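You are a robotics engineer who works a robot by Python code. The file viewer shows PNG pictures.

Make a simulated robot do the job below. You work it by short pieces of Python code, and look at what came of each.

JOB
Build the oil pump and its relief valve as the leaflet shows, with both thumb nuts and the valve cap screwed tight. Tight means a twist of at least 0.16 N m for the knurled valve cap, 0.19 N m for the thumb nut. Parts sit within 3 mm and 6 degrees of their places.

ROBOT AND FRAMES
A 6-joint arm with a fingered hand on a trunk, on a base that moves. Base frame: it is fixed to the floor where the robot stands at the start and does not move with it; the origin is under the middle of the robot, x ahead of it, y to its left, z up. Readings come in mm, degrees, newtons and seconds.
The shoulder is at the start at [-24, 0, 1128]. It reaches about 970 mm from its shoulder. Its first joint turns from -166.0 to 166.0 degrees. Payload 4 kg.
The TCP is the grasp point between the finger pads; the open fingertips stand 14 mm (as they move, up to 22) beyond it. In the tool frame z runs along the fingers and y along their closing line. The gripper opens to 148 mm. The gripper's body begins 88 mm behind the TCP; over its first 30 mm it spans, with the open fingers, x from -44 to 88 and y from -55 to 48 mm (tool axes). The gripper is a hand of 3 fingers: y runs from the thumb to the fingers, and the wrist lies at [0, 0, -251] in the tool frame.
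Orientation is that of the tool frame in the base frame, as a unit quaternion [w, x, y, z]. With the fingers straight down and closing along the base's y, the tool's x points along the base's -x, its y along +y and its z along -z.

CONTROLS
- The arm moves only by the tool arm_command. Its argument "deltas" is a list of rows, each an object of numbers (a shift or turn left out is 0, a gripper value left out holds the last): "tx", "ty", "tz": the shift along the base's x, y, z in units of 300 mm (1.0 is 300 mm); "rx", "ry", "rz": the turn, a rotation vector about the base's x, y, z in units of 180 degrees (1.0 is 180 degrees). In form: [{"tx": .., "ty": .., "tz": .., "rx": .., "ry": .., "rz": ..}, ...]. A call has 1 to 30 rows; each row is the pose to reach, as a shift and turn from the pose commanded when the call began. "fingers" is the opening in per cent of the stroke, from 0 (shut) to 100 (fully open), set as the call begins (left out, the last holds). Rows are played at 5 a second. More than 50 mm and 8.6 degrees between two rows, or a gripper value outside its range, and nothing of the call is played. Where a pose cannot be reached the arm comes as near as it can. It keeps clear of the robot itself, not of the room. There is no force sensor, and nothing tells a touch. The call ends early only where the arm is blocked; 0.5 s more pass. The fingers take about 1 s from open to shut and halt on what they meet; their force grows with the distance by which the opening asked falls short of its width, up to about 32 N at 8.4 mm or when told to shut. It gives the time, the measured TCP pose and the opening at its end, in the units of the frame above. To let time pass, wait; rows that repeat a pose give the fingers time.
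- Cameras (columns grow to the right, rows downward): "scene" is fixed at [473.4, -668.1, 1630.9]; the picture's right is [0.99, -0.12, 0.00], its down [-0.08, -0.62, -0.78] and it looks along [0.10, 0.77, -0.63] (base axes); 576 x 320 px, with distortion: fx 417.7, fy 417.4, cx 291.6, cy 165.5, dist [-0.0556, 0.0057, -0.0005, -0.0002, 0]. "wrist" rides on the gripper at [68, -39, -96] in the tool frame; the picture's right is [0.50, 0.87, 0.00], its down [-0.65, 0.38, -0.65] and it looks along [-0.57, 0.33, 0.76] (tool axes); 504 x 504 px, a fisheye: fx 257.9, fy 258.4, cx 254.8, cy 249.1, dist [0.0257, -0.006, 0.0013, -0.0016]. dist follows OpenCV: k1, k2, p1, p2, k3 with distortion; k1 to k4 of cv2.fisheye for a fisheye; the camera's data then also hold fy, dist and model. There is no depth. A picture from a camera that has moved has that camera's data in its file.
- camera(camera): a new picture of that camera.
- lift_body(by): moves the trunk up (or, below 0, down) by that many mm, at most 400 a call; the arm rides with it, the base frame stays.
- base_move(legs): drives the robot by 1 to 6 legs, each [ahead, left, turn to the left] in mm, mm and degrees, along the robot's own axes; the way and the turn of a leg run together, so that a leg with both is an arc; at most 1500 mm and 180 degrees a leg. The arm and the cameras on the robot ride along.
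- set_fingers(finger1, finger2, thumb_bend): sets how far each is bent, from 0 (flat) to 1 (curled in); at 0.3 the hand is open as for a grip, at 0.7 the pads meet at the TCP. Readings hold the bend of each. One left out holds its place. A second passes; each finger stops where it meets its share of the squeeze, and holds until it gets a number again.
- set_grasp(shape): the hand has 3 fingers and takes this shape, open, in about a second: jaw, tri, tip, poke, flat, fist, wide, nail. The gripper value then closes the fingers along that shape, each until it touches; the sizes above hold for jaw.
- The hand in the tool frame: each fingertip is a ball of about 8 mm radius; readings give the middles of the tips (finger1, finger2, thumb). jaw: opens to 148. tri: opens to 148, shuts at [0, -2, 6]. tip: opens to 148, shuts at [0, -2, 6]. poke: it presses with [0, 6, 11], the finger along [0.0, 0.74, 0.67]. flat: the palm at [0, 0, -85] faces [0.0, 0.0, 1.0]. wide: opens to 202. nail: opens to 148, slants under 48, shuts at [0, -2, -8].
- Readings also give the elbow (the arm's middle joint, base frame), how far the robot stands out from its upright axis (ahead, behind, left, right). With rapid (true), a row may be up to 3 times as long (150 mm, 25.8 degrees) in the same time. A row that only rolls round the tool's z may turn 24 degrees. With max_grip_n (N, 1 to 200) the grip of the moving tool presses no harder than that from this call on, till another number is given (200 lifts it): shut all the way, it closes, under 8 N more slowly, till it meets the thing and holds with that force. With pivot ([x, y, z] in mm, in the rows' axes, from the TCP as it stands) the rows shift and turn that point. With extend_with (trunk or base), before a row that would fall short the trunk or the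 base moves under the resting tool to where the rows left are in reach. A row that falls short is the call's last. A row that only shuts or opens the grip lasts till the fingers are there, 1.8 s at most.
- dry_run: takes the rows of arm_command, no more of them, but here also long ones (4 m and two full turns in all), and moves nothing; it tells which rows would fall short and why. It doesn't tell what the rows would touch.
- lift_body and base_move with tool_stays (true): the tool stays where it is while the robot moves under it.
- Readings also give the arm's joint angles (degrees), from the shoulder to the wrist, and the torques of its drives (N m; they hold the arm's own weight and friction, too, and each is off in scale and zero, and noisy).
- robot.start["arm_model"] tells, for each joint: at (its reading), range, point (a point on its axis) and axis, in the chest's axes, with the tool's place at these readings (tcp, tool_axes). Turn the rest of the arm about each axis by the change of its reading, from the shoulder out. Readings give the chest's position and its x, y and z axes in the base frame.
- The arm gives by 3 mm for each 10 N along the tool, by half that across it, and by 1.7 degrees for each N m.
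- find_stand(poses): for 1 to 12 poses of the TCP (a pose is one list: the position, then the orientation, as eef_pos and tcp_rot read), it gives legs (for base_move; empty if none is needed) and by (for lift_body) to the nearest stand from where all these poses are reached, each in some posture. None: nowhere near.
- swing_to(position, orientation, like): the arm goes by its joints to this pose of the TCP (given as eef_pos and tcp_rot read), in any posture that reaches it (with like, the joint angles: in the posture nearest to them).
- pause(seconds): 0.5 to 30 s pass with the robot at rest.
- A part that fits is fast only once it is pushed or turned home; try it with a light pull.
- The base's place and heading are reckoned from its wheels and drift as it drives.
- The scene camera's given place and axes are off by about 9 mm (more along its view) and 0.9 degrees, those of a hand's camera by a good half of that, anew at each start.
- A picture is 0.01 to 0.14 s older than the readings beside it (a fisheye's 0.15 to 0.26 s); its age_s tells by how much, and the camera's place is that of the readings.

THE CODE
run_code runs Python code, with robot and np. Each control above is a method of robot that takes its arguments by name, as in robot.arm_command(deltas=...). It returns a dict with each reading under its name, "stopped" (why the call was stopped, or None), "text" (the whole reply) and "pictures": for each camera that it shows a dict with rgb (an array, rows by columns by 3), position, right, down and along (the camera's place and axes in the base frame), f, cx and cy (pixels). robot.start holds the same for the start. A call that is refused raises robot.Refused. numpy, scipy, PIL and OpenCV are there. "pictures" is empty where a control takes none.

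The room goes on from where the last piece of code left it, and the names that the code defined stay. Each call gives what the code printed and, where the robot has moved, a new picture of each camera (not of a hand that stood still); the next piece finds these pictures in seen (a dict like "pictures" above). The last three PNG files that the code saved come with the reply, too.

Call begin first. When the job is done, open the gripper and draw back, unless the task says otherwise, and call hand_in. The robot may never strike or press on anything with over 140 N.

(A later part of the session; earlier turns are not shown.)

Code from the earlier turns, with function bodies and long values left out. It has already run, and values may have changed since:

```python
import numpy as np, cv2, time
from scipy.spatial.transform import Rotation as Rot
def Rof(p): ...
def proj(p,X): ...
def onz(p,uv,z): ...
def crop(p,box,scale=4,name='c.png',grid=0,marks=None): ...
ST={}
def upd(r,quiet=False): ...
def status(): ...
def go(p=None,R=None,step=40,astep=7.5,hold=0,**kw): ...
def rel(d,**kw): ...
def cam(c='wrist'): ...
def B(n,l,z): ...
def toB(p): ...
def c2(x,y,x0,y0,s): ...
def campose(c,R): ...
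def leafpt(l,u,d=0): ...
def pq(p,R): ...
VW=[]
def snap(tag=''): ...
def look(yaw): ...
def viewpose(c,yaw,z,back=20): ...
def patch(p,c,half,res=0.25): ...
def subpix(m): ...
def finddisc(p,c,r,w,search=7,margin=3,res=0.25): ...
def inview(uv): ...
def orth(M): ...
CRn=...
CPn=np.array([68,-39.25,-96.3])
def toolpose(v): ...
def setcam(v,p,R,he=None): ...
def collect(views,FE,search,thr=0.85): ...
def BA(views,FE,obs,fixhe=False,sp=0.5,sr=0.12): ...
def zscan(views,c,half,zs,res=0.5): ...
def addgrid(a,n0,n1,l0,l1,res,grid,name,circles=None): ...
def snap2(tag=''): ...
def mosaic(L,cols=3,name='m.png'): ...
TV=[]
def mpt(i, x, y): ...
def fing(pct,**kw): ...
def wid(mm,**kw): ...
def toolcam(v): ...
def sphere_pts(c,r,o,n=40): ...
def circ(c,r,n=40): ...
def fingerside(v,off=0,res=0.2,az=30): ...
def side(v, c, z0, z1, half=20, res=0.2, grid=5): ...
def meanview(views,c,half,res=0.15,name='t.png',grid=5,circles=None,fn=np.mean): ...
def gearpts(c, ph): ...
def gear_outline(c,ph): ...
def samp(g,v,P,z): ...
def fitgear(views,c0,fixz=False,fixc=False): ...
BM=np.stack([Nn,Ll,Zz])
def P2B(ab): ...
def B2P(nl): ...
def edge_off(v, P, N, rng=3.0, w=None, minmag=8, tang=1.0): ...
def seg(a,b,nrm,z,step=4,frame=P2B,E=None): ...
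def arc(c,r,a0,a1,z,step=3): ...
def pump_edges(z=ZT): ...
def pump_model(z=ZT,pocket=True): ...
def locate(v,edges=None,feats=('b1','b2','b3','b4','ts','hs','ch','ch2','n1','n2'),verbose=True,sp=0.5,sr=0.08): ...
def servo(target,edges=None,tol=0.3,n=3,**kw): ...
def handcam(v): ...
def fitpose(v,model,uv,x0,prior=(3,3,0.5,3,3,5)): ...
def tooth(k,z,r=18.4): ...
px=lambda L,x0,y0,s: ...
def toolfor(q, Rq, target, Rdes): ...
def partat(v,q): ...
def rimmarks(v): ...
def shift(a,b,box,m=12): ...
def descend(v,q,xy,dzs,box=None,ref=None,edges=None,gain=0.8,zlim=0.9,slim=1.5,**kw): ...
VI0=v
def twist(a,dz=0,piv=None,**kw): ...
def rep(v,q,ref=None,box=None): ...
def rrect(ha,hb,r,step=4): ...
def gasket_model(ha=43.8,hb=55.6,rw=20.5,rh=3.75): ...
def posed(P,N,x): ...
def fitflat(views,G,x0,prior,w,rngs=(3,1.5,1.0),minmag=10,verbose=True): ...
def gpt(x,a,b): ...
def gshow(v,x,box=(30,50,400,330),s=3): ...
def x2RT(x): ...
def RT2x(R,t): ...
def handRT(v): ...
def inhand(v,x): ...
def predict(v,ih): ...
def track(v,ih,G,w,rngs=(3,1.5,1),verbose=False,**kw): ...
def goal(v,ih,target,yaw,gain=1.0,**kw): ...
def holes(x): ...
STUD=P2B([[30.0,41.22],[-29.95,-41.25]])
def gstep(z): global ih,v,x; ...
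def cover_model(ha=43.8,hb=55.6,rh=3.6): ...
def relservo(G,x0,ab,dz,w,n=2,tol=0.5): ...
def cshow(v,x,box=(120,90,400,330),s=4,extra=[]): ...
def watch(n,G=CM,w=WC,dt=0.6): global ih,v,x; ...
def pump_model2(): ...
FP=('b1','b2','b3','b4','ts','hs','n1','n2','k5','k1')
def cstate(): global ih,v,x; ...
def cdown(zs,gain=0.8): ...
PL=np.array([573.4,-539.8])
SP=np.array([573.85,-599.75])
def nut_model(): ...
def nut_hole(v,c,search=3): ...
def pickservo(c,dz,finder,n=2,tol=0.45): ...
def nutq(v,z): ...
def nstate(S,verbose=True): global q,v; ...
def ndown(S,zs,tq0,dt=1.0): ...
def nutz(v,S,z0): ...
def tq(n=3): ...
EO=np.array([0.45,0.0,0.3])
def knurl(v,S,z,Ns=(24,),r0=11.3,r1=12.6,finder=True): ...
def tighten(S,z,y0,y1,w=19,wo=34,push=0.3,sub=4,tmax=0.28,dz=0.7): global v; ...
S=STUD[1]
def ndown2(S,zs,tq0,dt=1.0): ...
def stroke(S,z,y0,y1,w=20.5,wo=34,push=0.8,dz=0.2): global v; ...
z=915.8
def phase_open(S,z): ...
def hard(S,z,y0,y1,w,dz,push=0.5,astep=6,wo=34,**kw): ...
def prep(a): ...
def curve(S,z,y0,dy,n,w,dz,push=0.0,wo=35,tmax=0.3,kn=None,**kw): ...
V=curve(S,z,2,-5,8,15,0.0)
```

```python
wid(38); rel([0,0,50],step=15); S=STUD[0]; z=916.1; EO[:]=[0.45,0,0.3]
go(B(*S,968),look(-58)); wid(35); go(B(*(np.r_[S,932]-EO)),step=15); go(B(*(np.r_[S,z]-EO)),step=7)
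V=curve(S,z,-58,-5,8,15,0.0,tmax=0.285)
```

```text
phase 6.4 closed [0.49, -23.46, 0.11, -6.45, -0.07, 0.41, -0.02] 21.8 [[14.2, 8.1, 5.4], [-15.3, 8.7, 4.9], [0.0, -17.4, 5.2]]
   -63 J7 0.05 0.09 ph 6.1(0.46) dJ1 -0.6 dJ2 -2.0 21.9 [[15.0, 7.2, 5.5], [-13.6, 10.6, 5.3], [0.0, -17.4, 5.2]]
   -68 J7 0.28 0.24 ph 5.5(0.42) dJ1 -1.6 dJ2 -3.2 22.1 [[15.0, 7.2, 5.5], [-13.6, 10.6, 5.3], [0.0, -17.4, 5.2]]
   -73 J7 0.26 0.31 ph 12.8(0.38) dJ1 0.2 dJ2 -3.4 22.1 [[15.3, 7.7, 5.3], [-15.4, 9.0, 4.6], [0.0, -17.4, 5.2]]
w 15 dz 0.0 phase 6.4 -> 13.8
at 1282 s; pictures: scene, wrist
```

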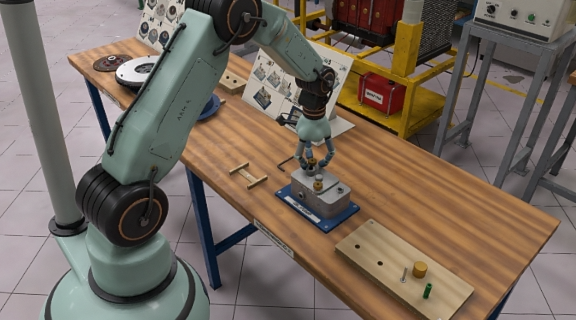

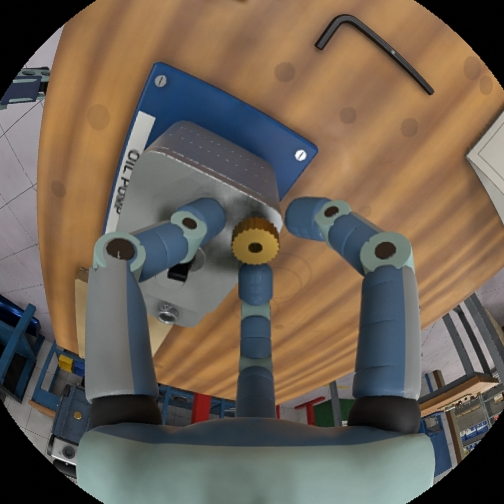

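```python
wid(38); rel([0,0,55],step=15); wid(70)
VB=np.array([643.,-274.]); BV=[]
for yaw,d,zz in [(-90,85,945),(-90,62,945),(0,60,945),(0,0,950),(90,30,955)]:
    c=VB+d*np.array([np.cos(np.radians(yaw)),np.sin(np.radians(yaw))])
    if yaw==90: zz=965
    go(B(*c,max(zz,toB(ST['cp'])[2])),look(yaw)); go(B(*c,zz)); BV.append(locate(snap2(),pump_model2(),feats=FP))
mosaic([meanview([a],[*VB,897],16,0.08,None,5) for a in BV])
```

```text
loc: tcp [ 644.27 -358.05  945.7 ] -cmd [1.27 0.95 0.7 ] -read [ 0.53 -0.34  0.71] rot-cmd [ 0.01 -0.12  0.08] n 34 ['b2', 'ts'] rms 0.45
  loc: tcp [ 644.23 -335.39  945.92] -cmd [1.23 0.61 0.92] -read [ 0.05 -0.21  0.3 ] rot-cmd [-0.03 -0.11  0.12] n 32 ['ts'] rms 0.38
  loc: tcp [ 704.04 -273.9   945.51] -cmd [1.04 0.1  0.51] -read [-0.3  -0.57 -0.41] rot-cmd [-0.17  0.13  0.15] n 24 ['ts'] rms 0.49
  loc: tcp [ 644.39 -274.34  949.9 ] -cmd [ 1.39 -0.34 -0.1 ] -read [-0.29  0.24 -0.39] rot-cmd [-0.16  0.11  0.09] n 32 ['b1', 'b2', 'ts'] rms 0.33
  loc: tcp [ 644.36 -243.91  964.98] -cmd [ 1.36  0.09 -0.02] -read [ 0.49  0.4  -0.5 ] rot-cmd [-0.1   0.2  -0.04] n 34 ['b2', 'b4', 'hs'] rms 0.35
at 1298 s; pictures: scene, wrist, m.png
```

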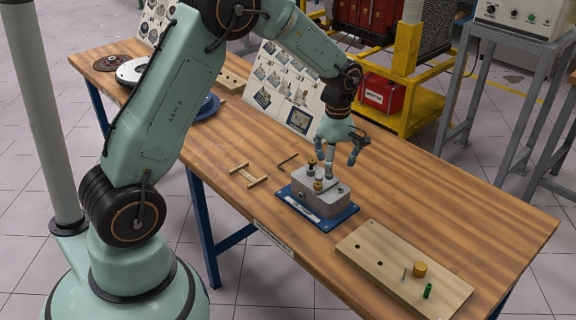

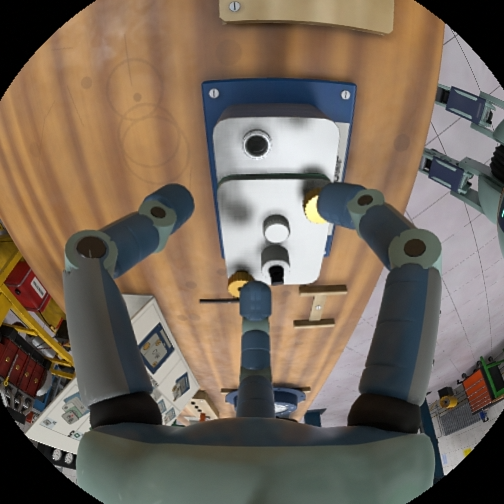

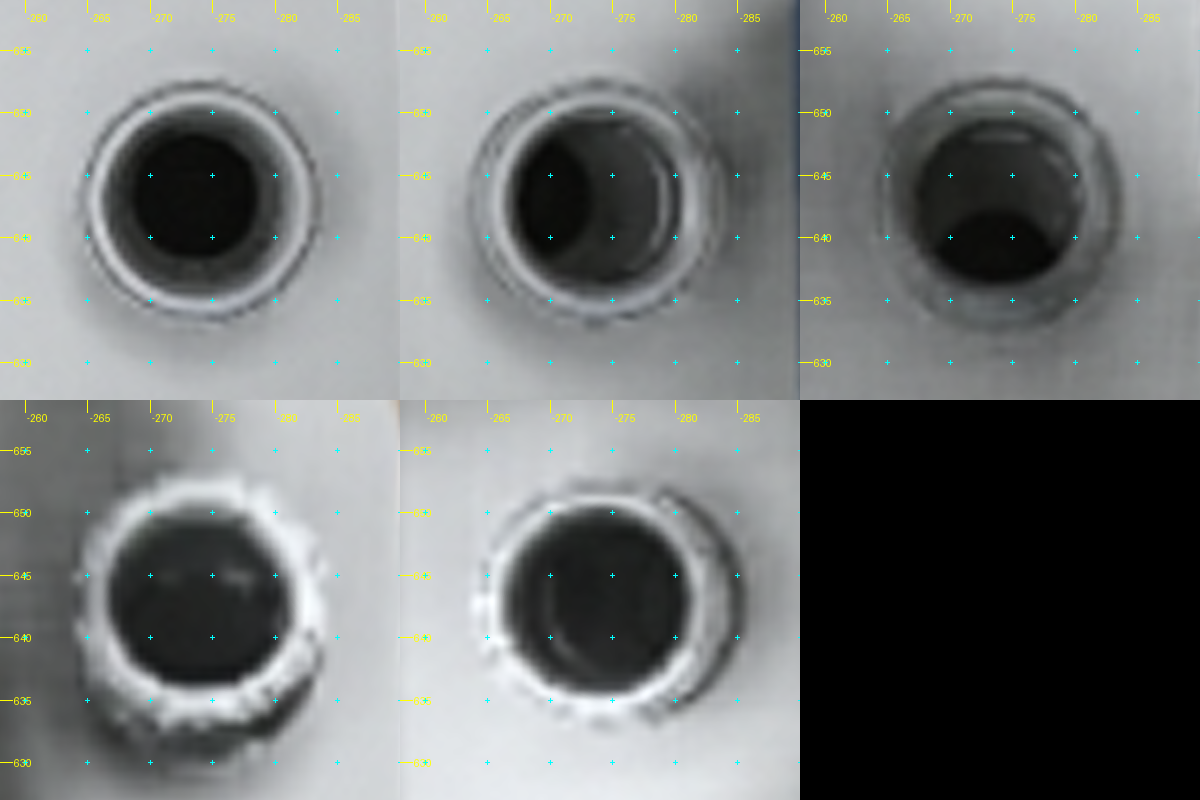

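```python
VB=np.array([643.05,-273.9])
wid(26); go(B(600,-400,968),look(30)); go(B(*PL,950),look(12)); go(B(*PL,910),step=15); va=locate(snap2(),pump_model2(),feats=('ts','ts2','b2','k7'))
L=[side(a,c,830,895,14,0.11) for c in (PL,SP) for a in (va,VI0,TV[7])]
mosaic(L,6)
```

```text
loc: tcp [ 575.61 -539.68  910.12] -cmd [2.21 0.12 0.12] -read [ 0.04  0.24 -0.83] rot-cmd [-0.13 -0.07  0.32] n 25 ['b2'] rms 0.70
at 1304 s; pictures: scene, wrist, m.png
```

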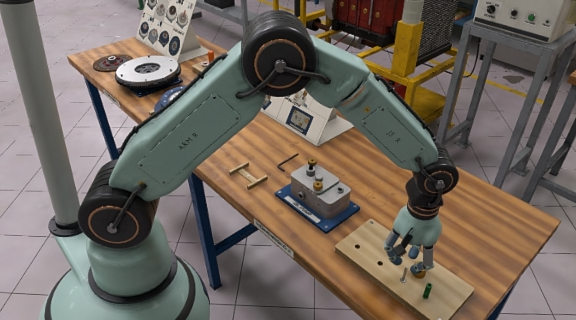

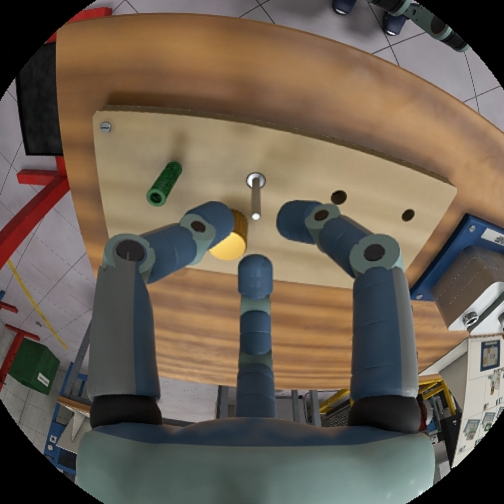

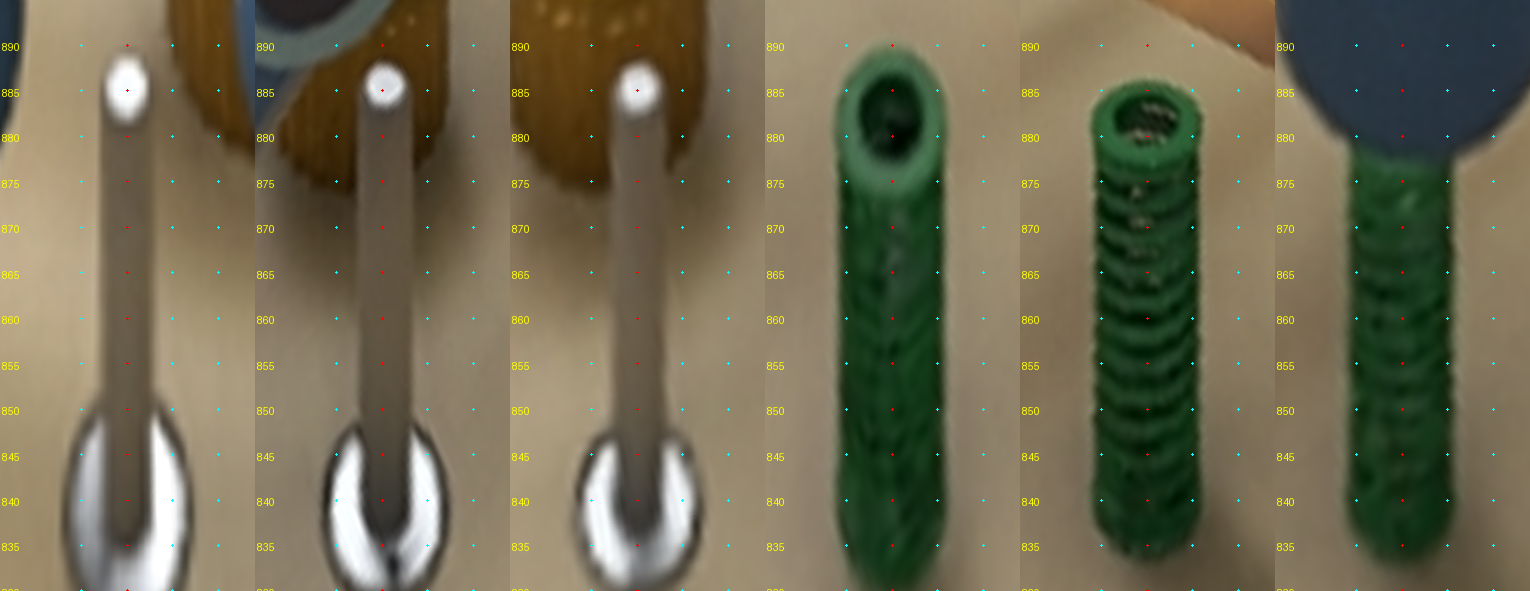

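```python
def stemtop(v,c,search=3):
    qq,uv,s=finddisc(v,c,2.3,[1,1,1],search,1.2,0.15); return qq,s
wid(20); go(B(PL[0]-1.5,PL[1],900),look(0)); go(B(PL[0]-1.5,PL[1],884.3),step=6)
v0,qq=pickservo(np.r_[PL,885.4],-1.0,stemtop,n=2,tol=0.45)
wid(2.5); robot.pause(seconds=0.5); v1=snap2(); status()
rel([0,0,5],step=2.5); robot.pause(seconds=1); v=snap2(); status()
mosaic([crop(a,(220,175,290,275),6,None,grid=10) for a in (v0,v1,v)])
```

```text
err [ 0.67 -0.63 -0.58] score 0.84
  err [-0.19 -0.17  0.03] score 0.79
t 1311.2 pos [ 778.8 -111.3  883.8] cmd [ 779.59 -110.2   883.72] rot err [-0.11 -0.01  0.09] grip 0.1 tri bend [0.72, 0.72, 0.7]
  joints [37.0, 38.5, 0.0, 94.2, 6.5, 41.5, -101.4] torq [-3.3, -24.79, 0.21, -7.57, 1.45, 0.04, 0.03] tips [[3.5, 0.9, 4.6], [-5.6, -0.7, 4.5], [-0.6, -5.9, 3.1]]
t 1313.6 pos [ 779.  -112.4  887.6] cmd [ 779.59 -110.2   888.72] rot err [-0.13  0.22  0.09] grip 0.1 tri bend [0.72, 0.72, 0.7]
  joints [37.0, 38.2, 0.0, 94.2, 6.4, 41.9, -101.3] torq [-3.82, -26.51, 0.28, -7.76, 1.67, 0.24, -0.01] tips [[2.6, 0.9, 3.3], [-5.6, -0.7, 4.5], [-0.6, -5.9, 3.1]]
at 1314 s; pictures: scene, wrist, m.png
```

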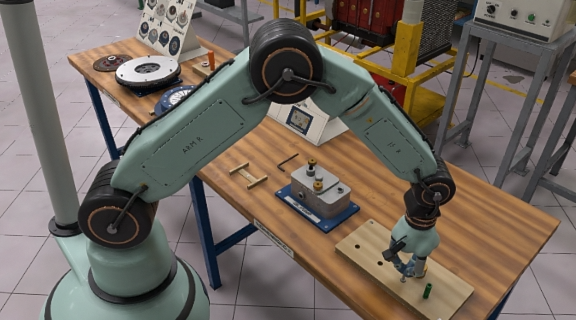

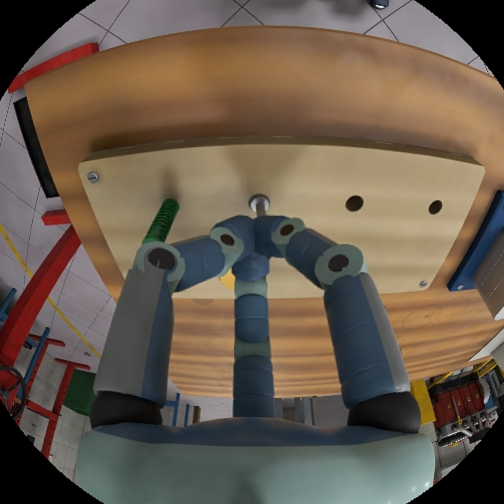

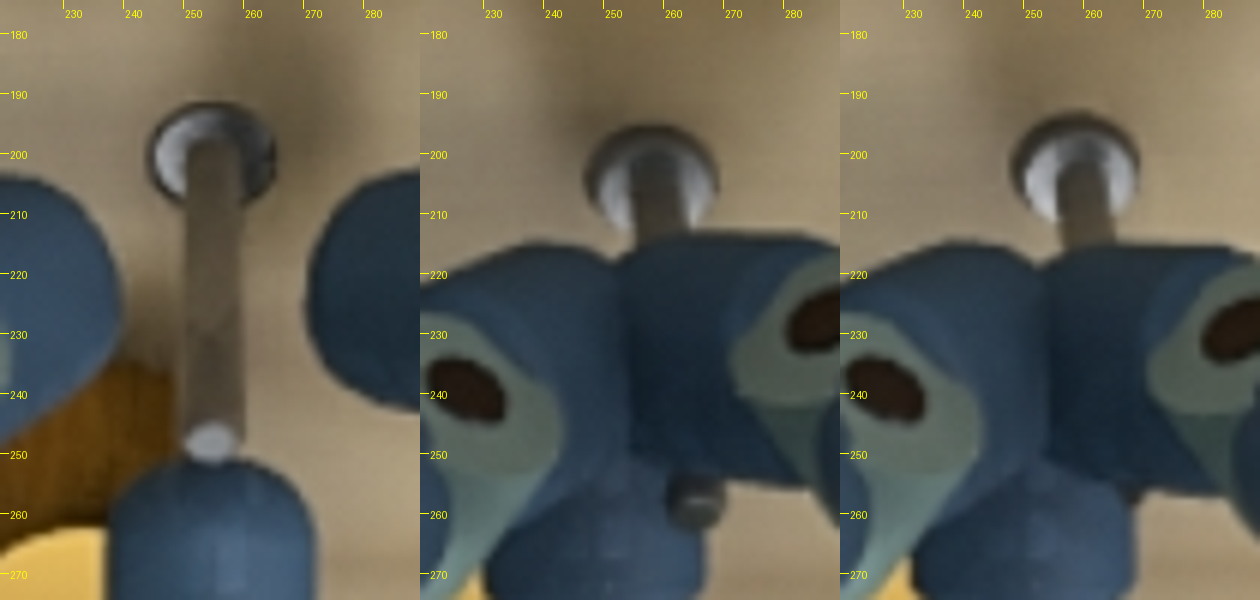

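```python
wid(24); robot.pause(seconds=1); rel([0,0,-4.3],step=3); v=snap2(); status(); print(stemtop(v,np.r_[PL,885.4],6),toB(v['tp']))
crop(v,(220,175,290,275),6,'c.png',grid=10)
```

```text
t 1316.8 pos [ 778.7 -110.   885.1] cmd [ 779.59 -110.2   884.42] rot err [ 0.01 -0.11  0.09] grip 24.3 tri bend [0.63, 0.63, 0.64]
  joints [36.9, 38.4, 0.0, 94.2, 6.7, 41.5, -101.5] torq [2.03, -23.57, 0.14, -6.23, -0.05, 0.27, -0.03] tips [[18.7, 10.1, 5.7], [-18.1, 10.4, 5.7], [1.0, -20.1, 6.0]]
(array([ 573.86, -540.51,  885.4 ]), np.float32(0.66110224)) [ 573.09 -540.73  885.08]
at 1317 s; pictures: scene, wrist, c.png
```

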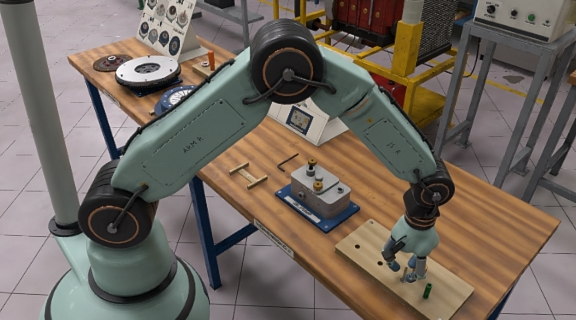

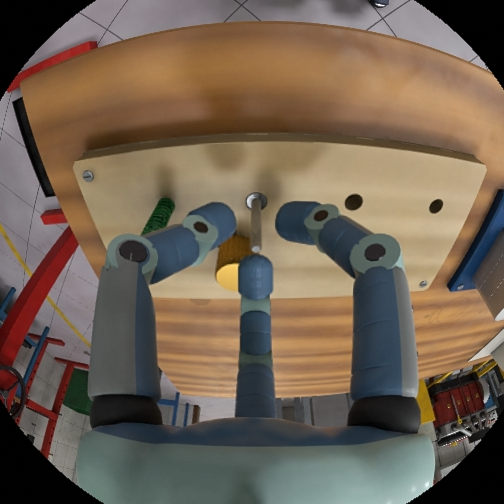

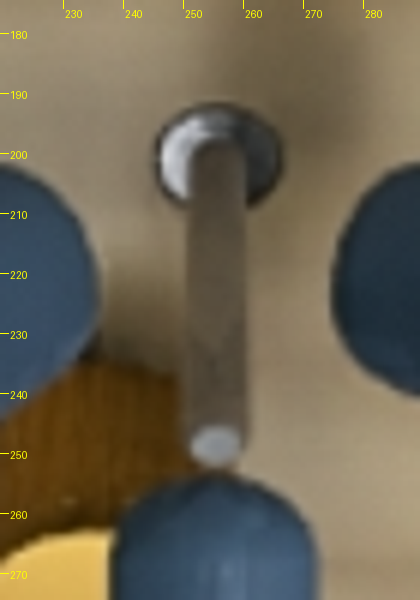

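```python
rel([0,0,28],step=14)
def rad(r): t=np.array(r['fingertips']); return np.hypot(t[:,0],t[:,1]).round(1),t[:,2]
L=[]
for w in (8,6,5,4,3,2):
    wid(16); wid(w); a=snap2(); print(w,a['rd']['grip_width'],a['rd']['bend'],rad(a['rd'])); L.append(crop(a,(220,205,290,275),4,None))
mosaic(L,6)
```

```text
8 8.4 [0.68, 0.68, 0.68] (array([11.7, 11.5, 11.7]), array([5.2, 6.6, 5.7]))
6 6.6 [0.69, 0.69, 0.68] (array([10.5, 10.3, 10.4]), array([5.9, 5. , 5.4]))
5 4.4 [0.69, 0.69, 0.69] (array([10.5, 10.3, 10.1]), array([6.4, 6.3, 6.4]))
4 4.0 [0.69, 0.69, 0.69] (array([10.2,  9.9,  9.7]), array([6.2, 5.7, 6.8]))
3 2.7 [0.69, 0.69, 0.69] (array([ 9.6,  9.9, 10.6]), array([5.3, 5.9, 5.7]))
2 0.1 [0.71, 0.71, 0.7] (array([6.1, 5.9, 5.4]), array([6. , 5.8, 4.6]))
at 1331 s; pictures: scene, wrist, m.png
```

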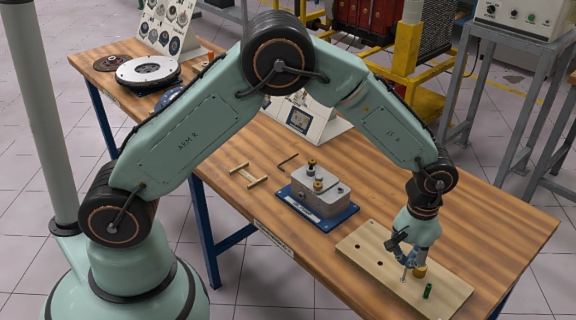

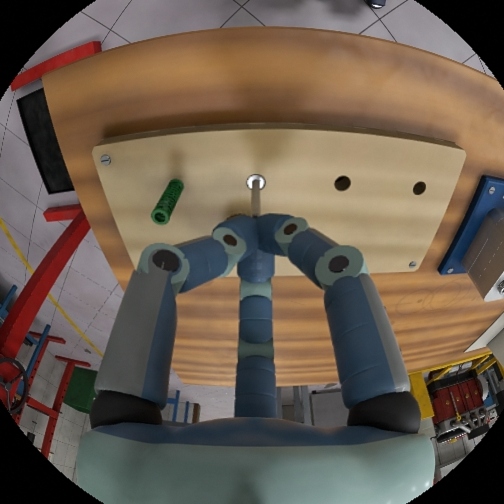

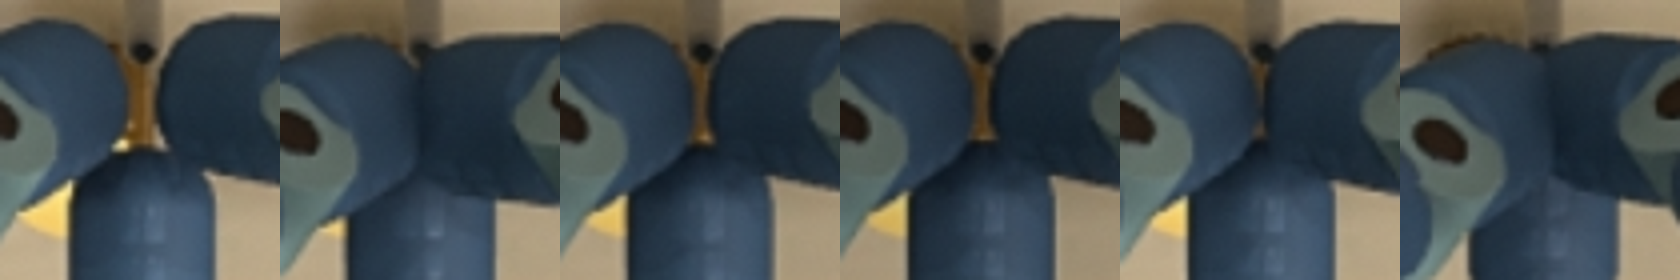

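```python
wid(20); go(B(PL[0]-0.6,PL[1]-0.3,884.0),step=7)
v0,qq=pickservo(np.r_[PL,885.4],-1.2,stemtop,n=2,tol=0.45)
wid(10); wid(4); L=[v0]
for i in range(2): a=snap2(); L.append(a); print(a['rd']['grip_width'],a['rd']['fingertips'],a['rd']['joint torques'])
mosaic([crop(a,(220,175,290,275),5,None,grid=10) for a in L])
```

```text
err [-0.02 -0.24  0.92] score 0.87
  err [ 0.01 -0.23 -0.18] score 0.83
11.6 [[6.4, 3.2, 2.8], [-5.0, 5.7, 4.0], [0.6, -12.1, 4.0]] [2.72, -23.42, 0.23, -6.86, -0.08, 0.09, -0.03]
10.7 [[4.5, -1.1, 0.6], [-0.4, 6.1, 2.1], [-0.1, -10.3, 2.9]] [2.01, -24.29, 0.26, -7.39, -0.03, -0.48, -0.02]
at 1339 s; pictures: scene, wrist, m.png
```

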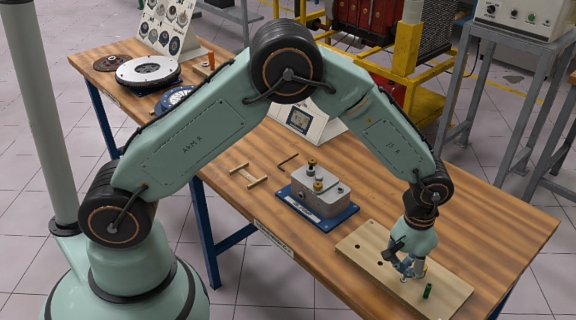

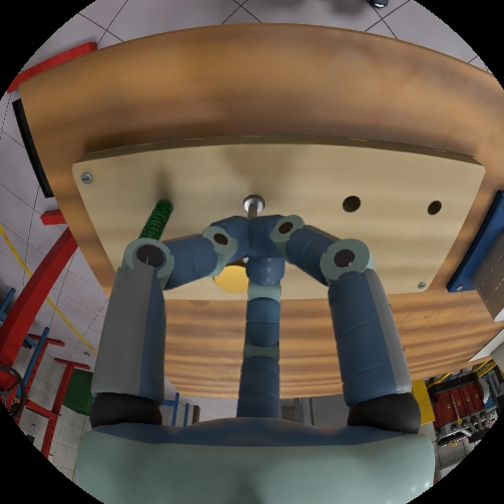

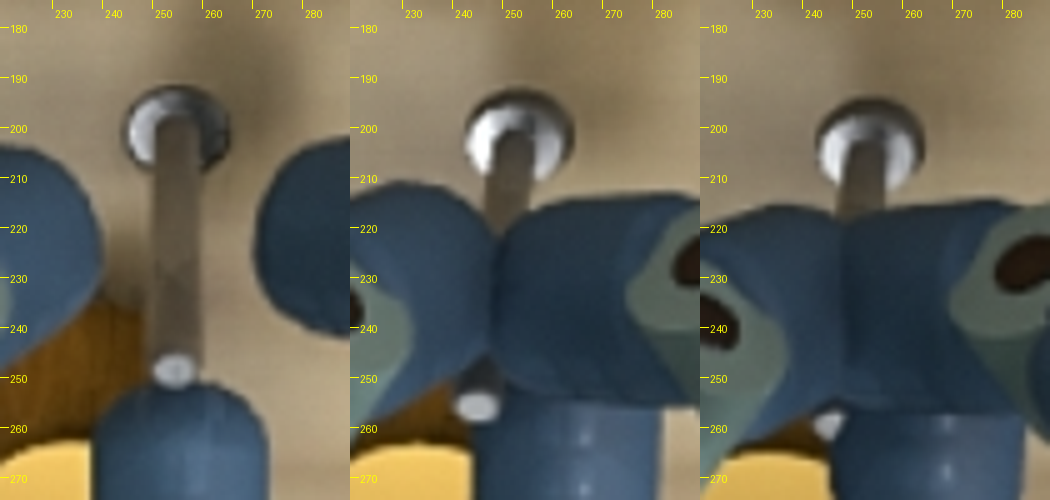

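```python
wid(24); robot.pause(seconds=1); v=snap2(); print(stemtop(v,np.r_[PL,885.4],6),v['rd']['joint torques']); rel([0,0,28],step=14)
def bend(b,**kw): return upd(robot.set_fingers(finger1=float(b),finger2=float(b),thumb_bend=float(b),**kw))
L=[]
for b in (0.66,0.68,0.685,0.69,0.695,0.70):
    bend(b); a=snap2(); print(b,a['rd']['grip_width'],a['rd']['bend'],rad(a['rd'])); L.append(crop(a,(220,205,290,275),4,None))
mosaic(L,6)
```

```text
(array([ 573.15, -539.44,  885.4 ]), np.float32(0.6513963)) [2.25, -23.61, 0.05, -6.23, -0.04, 0.28, 0.01]
0.66 12.0 [0.66, 0.66, 0.66] (array([15. , 15.9, 16. ]), array([5.7, 6.1, 5.4]))
0.68 5.9 [0.68, 0.68, 0.68] (array([11.7, 13.2, 11.5]), array([5.4, 6.9, 6.7]))
0.685 5.9 [0.68, 0.68, 0.68] (array([11.7, 13.2, 11.5]), array([5.4, 6.9, 6.7]))
0.69 2.5 [0.69, 0.69, 0.69] (array([10.9, 10.1, 10.3]), array([5.3, 6.6, 5.5]))
0.695 2.5 [0.69, 0.69, 0.69] (array([10.9, 10.1, 10.3]), array([5.3, 6.6, 5.5]))
0.7 0.2 [0.7, 0.69, 0.7] (array([9.4, 9.5, 8.7]), array([6.3, 5.6, 6.5]))
at 1350 s; pictures: scene, wrist, m.png
```

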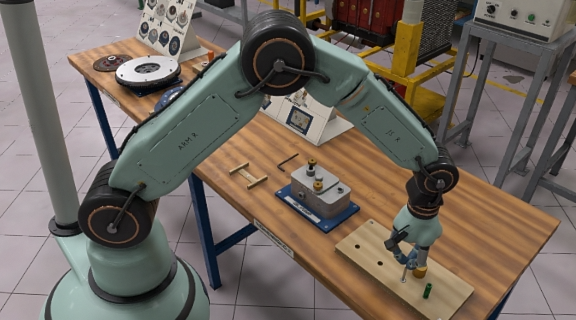

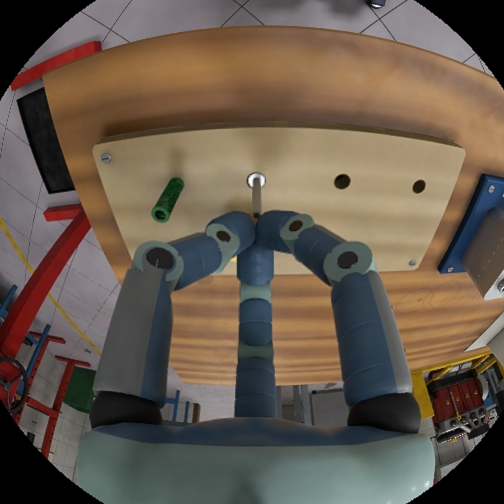

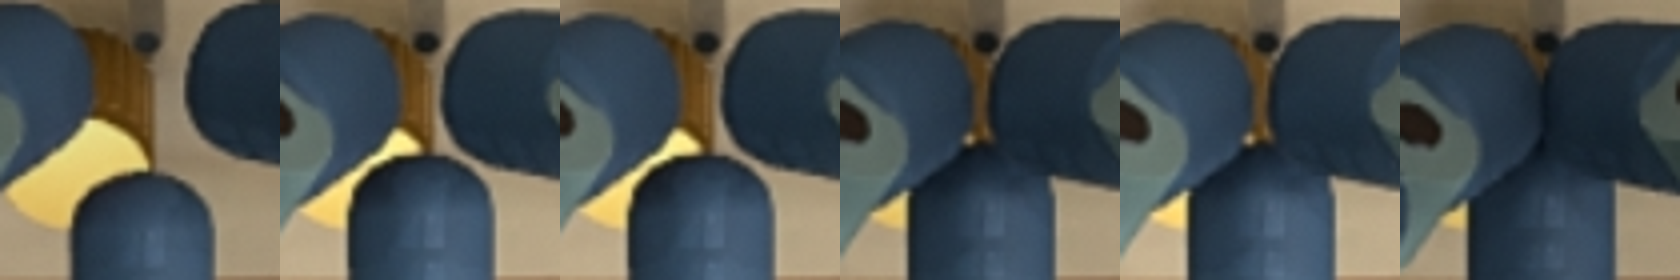

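```python
bend(0.64); go(B(PL[0]-0.6,PL[1]-0.3,884.0),step=7)
v0,qq=pickservo(np.r_[PL,885.4],-1.2,stemtop,n=2,tol=0.45); L=[v0]
bend(0.68); bend(0.69); a=snap2(); L.append(a); print(a['rd']['grip_width'],a['rd']['fingertips'],a['rd']['joint torques'])
rel([0,0,4],step=2); a=snap2(); L.append(a); print(a['rd']['grip_width'],a['rd']['fingertips'],a['rd']['joint torques'])
mosaic([crop(a,(220,175,290,275),6,None,grid=10) for a in L])
```

```text
err [ 0.96  0.1  -1.4 ] score 0.69
  err [-0.27 -0.36  1.16] score 0.82
  err [-0.88  0.6   0.7 ] score 0.61
1.6 [[9.4, 4.7, 6.1], [-7.9, 4.8, 6.7], [-0.5, -10.0, 6.8]] [2.11, -23.29, 0.12, -5.89, -0.02, 0.31, -0.01]
1.7 [[9.4, 4.7, 6.1], [-7.9, 4.8, 6.7], [-0.3, -9.7, 8.3]] [2.09, -23.56, 0.15, -6.4, -0.02, 0.25, -0.03]
at 1359 s; pictures: scene, wrist, m.png
```

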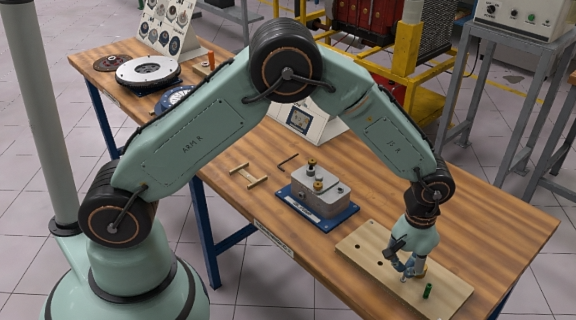

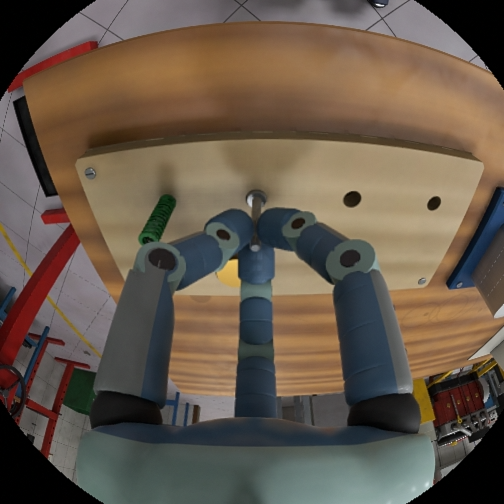

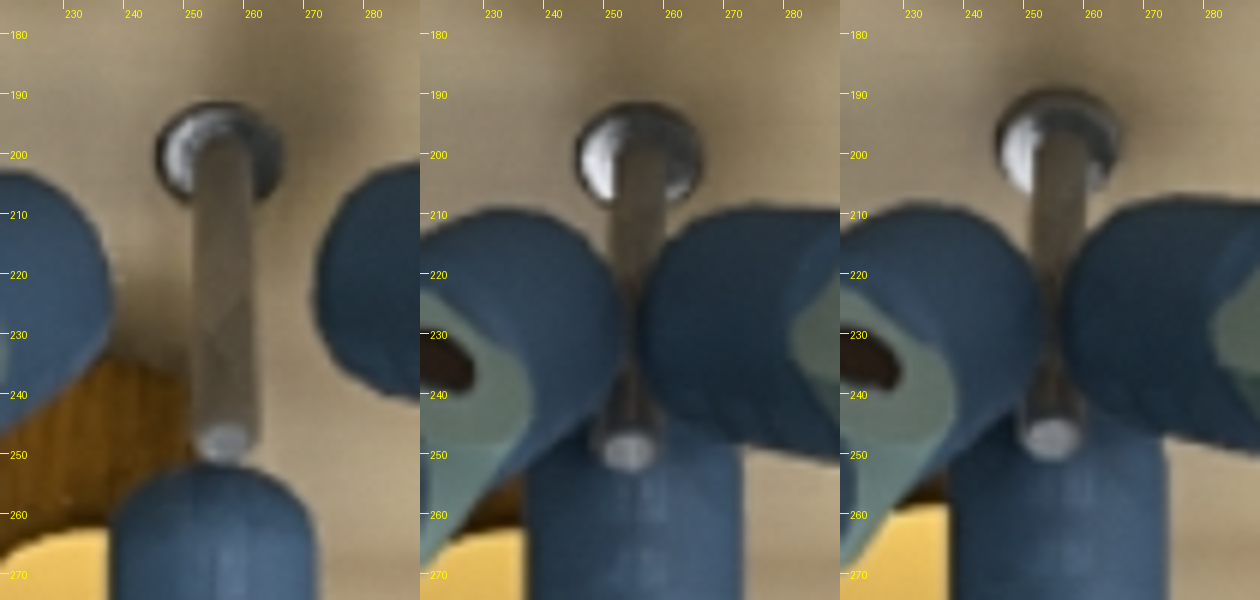

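```python
L=[]
for d in (5,6,8):
    rel([0,0,d],step=2); a=snap2(); L.append(a); print(toB(a['tp']),a['rd']['grip_width'],a['rd']['fingertips'],a['rd']['joint torques'])
robot.pause(seconds=2); a=snap2(); L.append(a)
mosaic([crop(a,(230,170,280,265),7,None,grid=10) for a in L],4)
s=cam('scene'); crop(s,(375,235,435,295),12,'d.png')
```

```text
[ 574.4  -539.34  892.85] 1.7 [[9.4, 4.7, 6.1], [-7.9, 4.8, 6.7], [-0.3, -9.7, 8.3]] [2.17, -23.3, 0.13, -6.4, -0.02, 0.28, 0.0]
[ 573.98 -539.34  898.3 ] 1.7 [[9.4, 4.7, 6.1], [-7.9, 4.8, 6.7], [-0.3, -9.7, 8.3]] [2.07, -23.1, 0.24, -6.48, -0.03, 0.28, 0.0]
[ 575.34 -539.95  906.3 ] 1.7 [[9.4, 4.7, 6.1], [-7.9, 4.8, 6.7], [-0.3, -9.7, 8.3]] [2.17, -23.25, 0.05, -6.56, -0.05, 0.28, -0.03]
at 1366 s; pictures: scene, wrist, m.png, d.png
```

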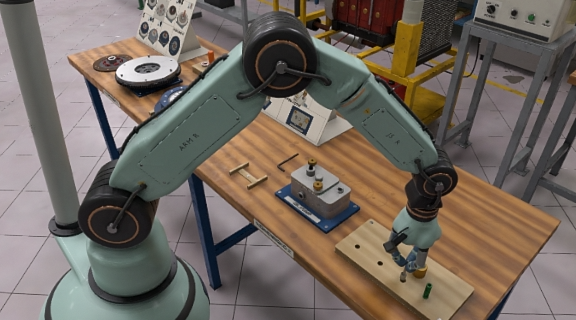

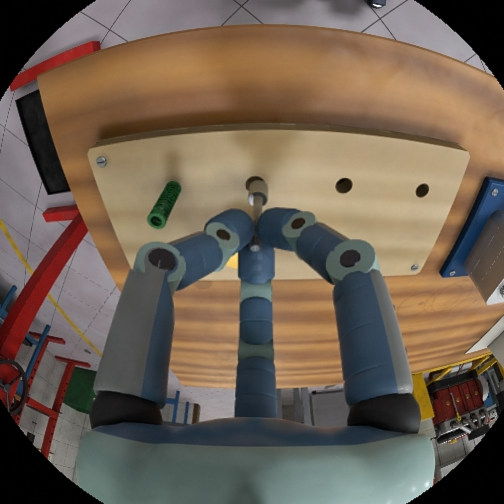

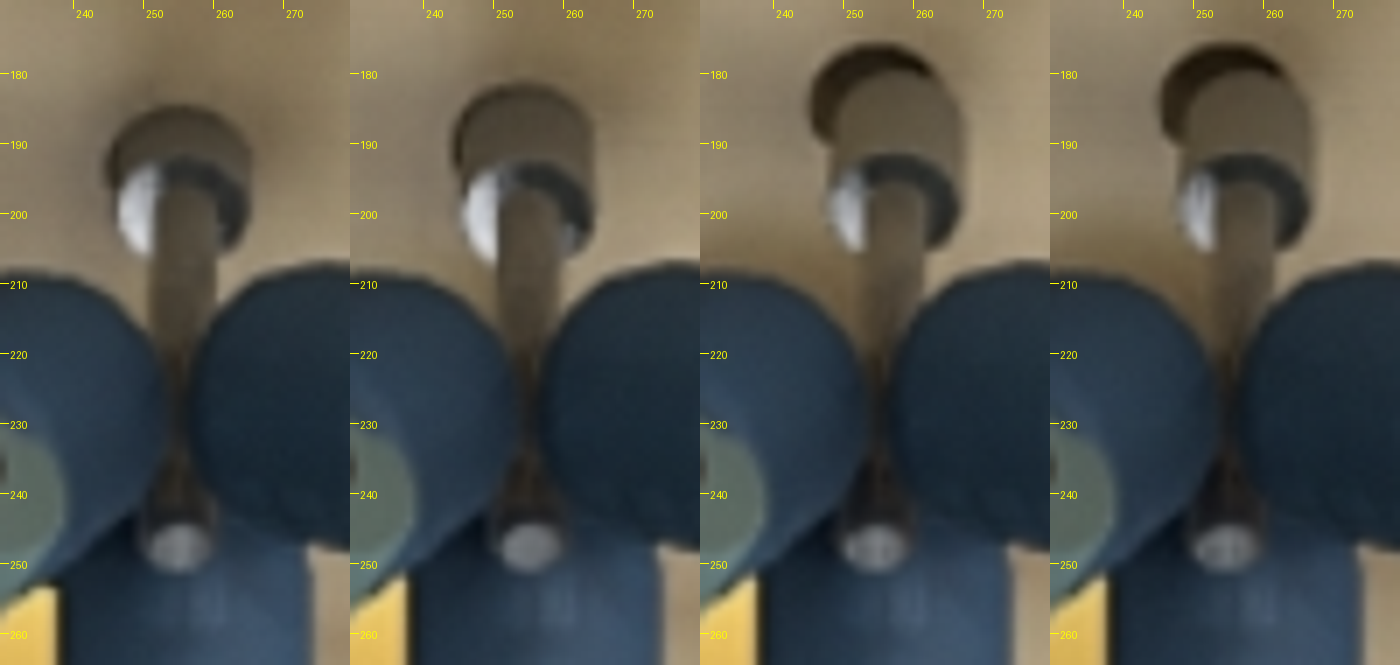

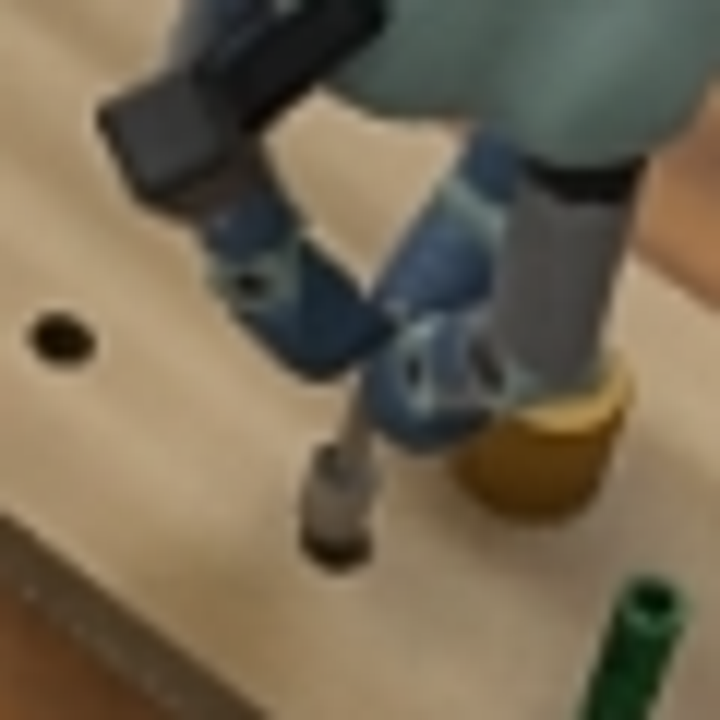

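```python
v=a; h=handcam(v)
def hz(h,uv,z): return toB(onz(h,uv,z)[0])
print('ref: top',hz(handcam(v0),c2(226,443,220,175,6),885.4-v0['tp'][2]),'ring',[hz(handcam(v0),c2(219,155,220,175,6),zz-v0['tp'][2]) for zz in (838,839,840)],toB(v0['tp']))
for zt in (0,0.5,1):
    T=hz(h,c2(1225-1050,547,230,170,7),zt); Hd=hz(h,c2(1245-1050,205,230,170,7),zt-46.3); print(zt,T,Hd)
def rod_overlay(v,T,Hd,L=16,r=5.9,name='c.png',box=(230,165,285,260),s=10,extra=None):
    h=handcam(v); u=(Hd-T)/np.linalg.norm(Hd-T)
    P=np.vstack([circ(T,2.4,12),circ(Hd,r,24),circ(Hd+u*L,r,24)]); M=proj(h,P@BM)
    if extra is not None: M=np.vstack([M,extra])
    return crop(v,box,s,name,marks=M)
T=hz(h,c2(175,547,230,170,7),0.5); Hd=hz(h,c2(195,205,230,170,7),-45.8)
rod_overlay(v,T,Hd)
```

```text
ref: top [-0.91  1.36  1.9 ] ring [array([ -0.42,   0.86, -45.5 ]), array([ -1.01,   0.86, -44.5 ]), array([ -1.6 ,   0.86, -43.5 ])] [ 574.06 -540.46  883.5 ]
0 [ 0.28  0.02 -0.  ] [ -1.11   1.74 -46.3 ]
0.5 [-0.15  0.02  0.5 ] [ -1.4    1.74 -45.8 ]
1 [-0.59  0.03  1.  ] [ -1.69   1.74 -45.3 ]
at 1366 s; pictures: c.png
```

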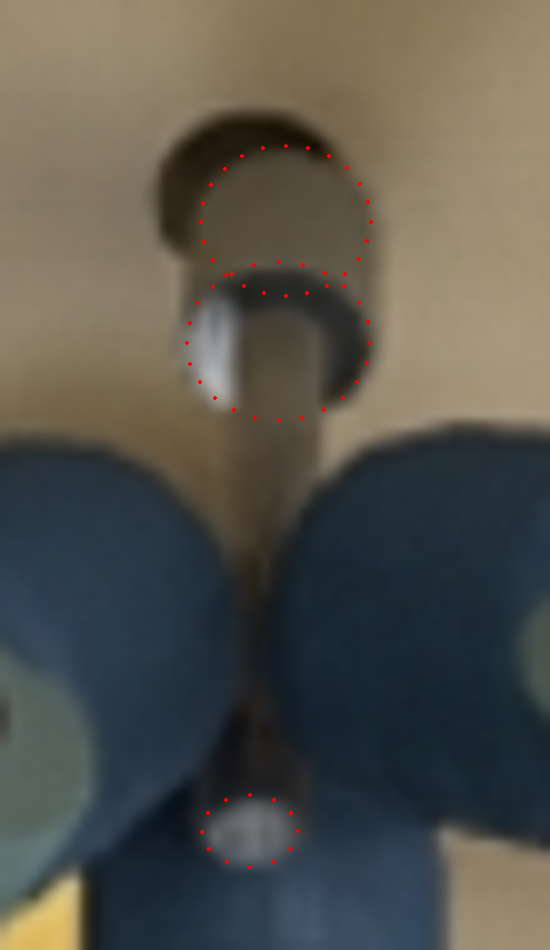

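```python
def rodpose(T,Hd,L):
    u=(Hd-T)/np.linalg.norm(Hd-T); ax=np.cross([0,0,1],-u); Rq=Rot.from_rotvec(ax/np.linalg.norm(ax)*np.arcsin(np.linalg.norm(ax))).as_matrix(); return Hd+u*L,Rq
Hd[0]=-1.3; q,Rq=rodpose(T,Hd,16); print(q); VP=v
rel([0,0,75],step=19)
t,R=toolfor(q,Rq,[*VB,920],np.eye(3)); go(B(*t),R,step=22,astep=2); v=locate(snap2(),pump_model2(),feats=FP); EH=[toB(v['tp']-v['cp'])]
print(partat(v,q),shift(VP,v,(248,192,268,208),6),shift(VP,v,(248,242,262,254),6))
t,R=toolfor(q,Rq,[*VB,901],np.eye(3)); go(B(*(t-EH[0]*[1,1,0])),step=6); v=locate(snap2(),pump_model2(),feats=FP); EH.append(toB(v['tp']-v['cp']))
print(partat(v,q),shift(VP,v,(248,192,268,208),6),shift(VP,v,(248,242,262,254),6))
rod_overlay(v,T,Hd,extra=proj(v,np.vstack([circ([*VB,897],7.4,16)])@BM))
```

```text
[ -1.7    2.33 -61.78]
  loc: tcp [ 643.61 -274.62  980.42] -cmd [ 0.4  -0.67 -1.43] -read [-0.44 -0.15 -0.11] rot-cmd [ 0.03 -0.02  0.02] n 31 ['b1', 'b2', 'ts'] rms 0.65
[ 643.47 -274.54  918.57] [ 1.15 -2.05  0.69] [-0.46 -0.13  0.91]
  loc: tcp [ 642.55 -273.12  962.61] -cmd [-0.27  0.15 -0.25] -read [-0.26 -0.46 -0.13] rot-cmd [ 0.03 -0.09  0.02] n 25 ['b1', 'b2', 'ts'] rms 0.37
[ 642.48 -273.05  900.75] [ 1.08 -1.29  0.73] [-0.45 -0.12  0.91]
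at 1372 s; pictures: scene, wrist, c.png
```

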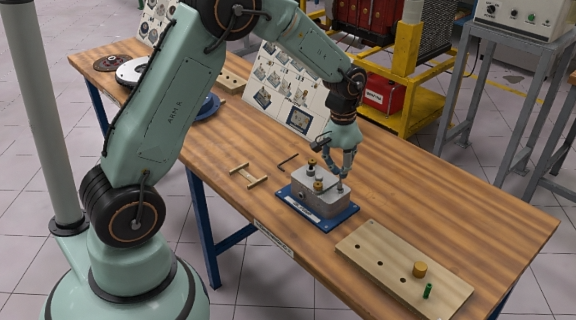

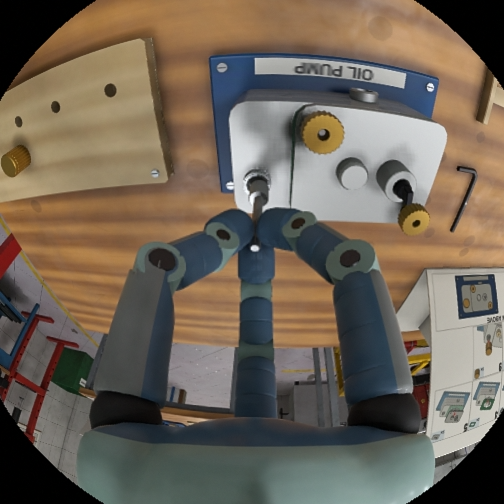

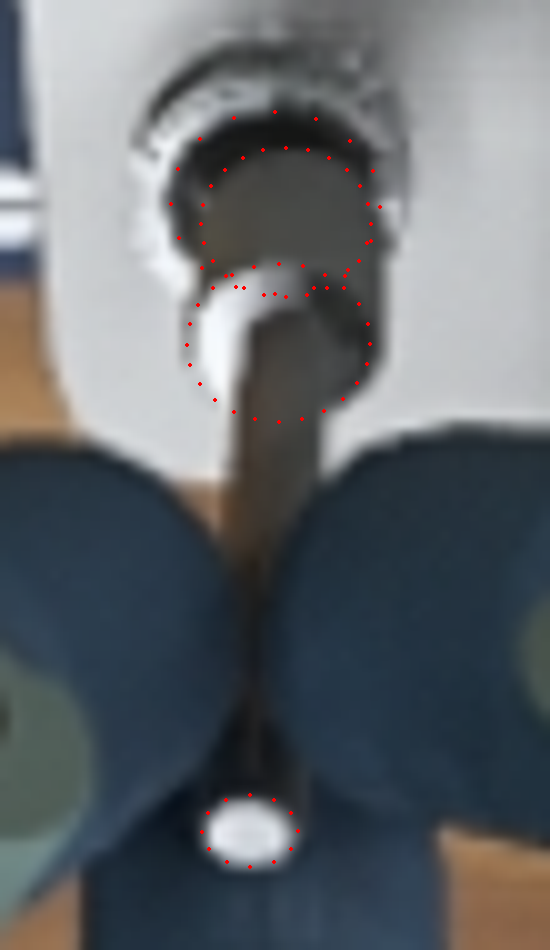

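```python
q=np.array([-1.7,2.7,-61.8]); VP=v
def rdown(S,zs,box,slim=1.6,dt=1.2):
    global v
    tq0=v['rd']['joint torques'][1]
    for z in zs:
        e=np.mean(EH[-4:],0); off=partat(v,q)-toB(v['tp'])
        go(B(*(S-off[:2]-e[:2]),z-off[2]),step=2.5); v=locate(snap2(),pump_model2(),feats=FP,verbose=False); d=toB(v['tp']-v['cp']); EH.append(d)
        sh=shift(VP,v,box,8); p=partat(v,q); print('end',p,'-axis',p[:2]-S,'slip',sh,'ez %.2f'%d[2],v['rd']['joint torques'])
        if np.hypot(sh[0],sh[1])>slim or v['rd']['joint torques'][1]>tq0+dt: print('CONTACT?'); return False
    return True
rdown(VB,[899,897,895,892.5,889,885,880,874,868],(248,242,262,254))
crop(v,(215,165,295,265),7,'c.png')
```

```text
end [ 642.5  -274.06  898.61] -axis [-0.55 -0.16] slip [-0.01 -0.    1.  ] ez -0.39 [0.67, -20.93, 0.24, -6.71, -0.07, 0.26, -0.01]
end [ 643.2  -273.34  896.71] -axis [0.15 0.56] slip [-0.01 -0.03  1.  ] ez -0.29 [0.64, -20.96, 0.19, -6.59, -0.06, 0.24, 0.0]
end [ 642.86 -273.77  894.91] -axis [-0.19  0.13] slip [-0.01  0.    1.  ] ez -0.09 [0.7, -20.92, 0.16, -6.72, -0.06, 0.25, 0.0]
end [ 643.66 -274.43  892.56] -axis [ 0.61 -0.53] slip [ 0.   -0.02  1.  ] ez 0.06 [0.82, -20.67, 0.14, -6.72, -0.06, 0.26, -0.02]
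end [ 643.74 -274.47  888.66] -axis [ 0.69 -0.57] slip [-0.01 -0.    1.  ] ez -0.34 [0.78, -20.89, 0.08, -6.64, -0.08, 0.26, -0.02]
end [ 643.15 -273.86  885.26] -axis [0.1  0.04] slip [ 0.   -0.01  1.  ] ez 0.26 [0.67, -20.91, 0.26, -6.59, -0.04, 0.26, 0.0]
end [ 643.07 -273.88  880.56] -axis [0.02 0.02] slip [-0.   -0.04  1.  ] ez 0.56 [0.73, -21.23, 0.08, -6.6, -0.07, 0.24, 0.0]
end [ 643.47 -274.06  873.76] -axis [ 0.42 -0.16] slip [ 0. -0.  1.] ez -0.24 [0.71, -21.35, 0.2, -6.5, -0.05, 0.26, 0.0]
end [ 642.81 -274.79  867.45] -axis [-0.24 -0.89] slip [-0.08 -0.07  1.  ] ez -0.55 [0.7, -21.3, 0.18, -6.41, -0.06, 0.26, -0.01]
at 1383 s; pictures: scene, wrist, c.png
```

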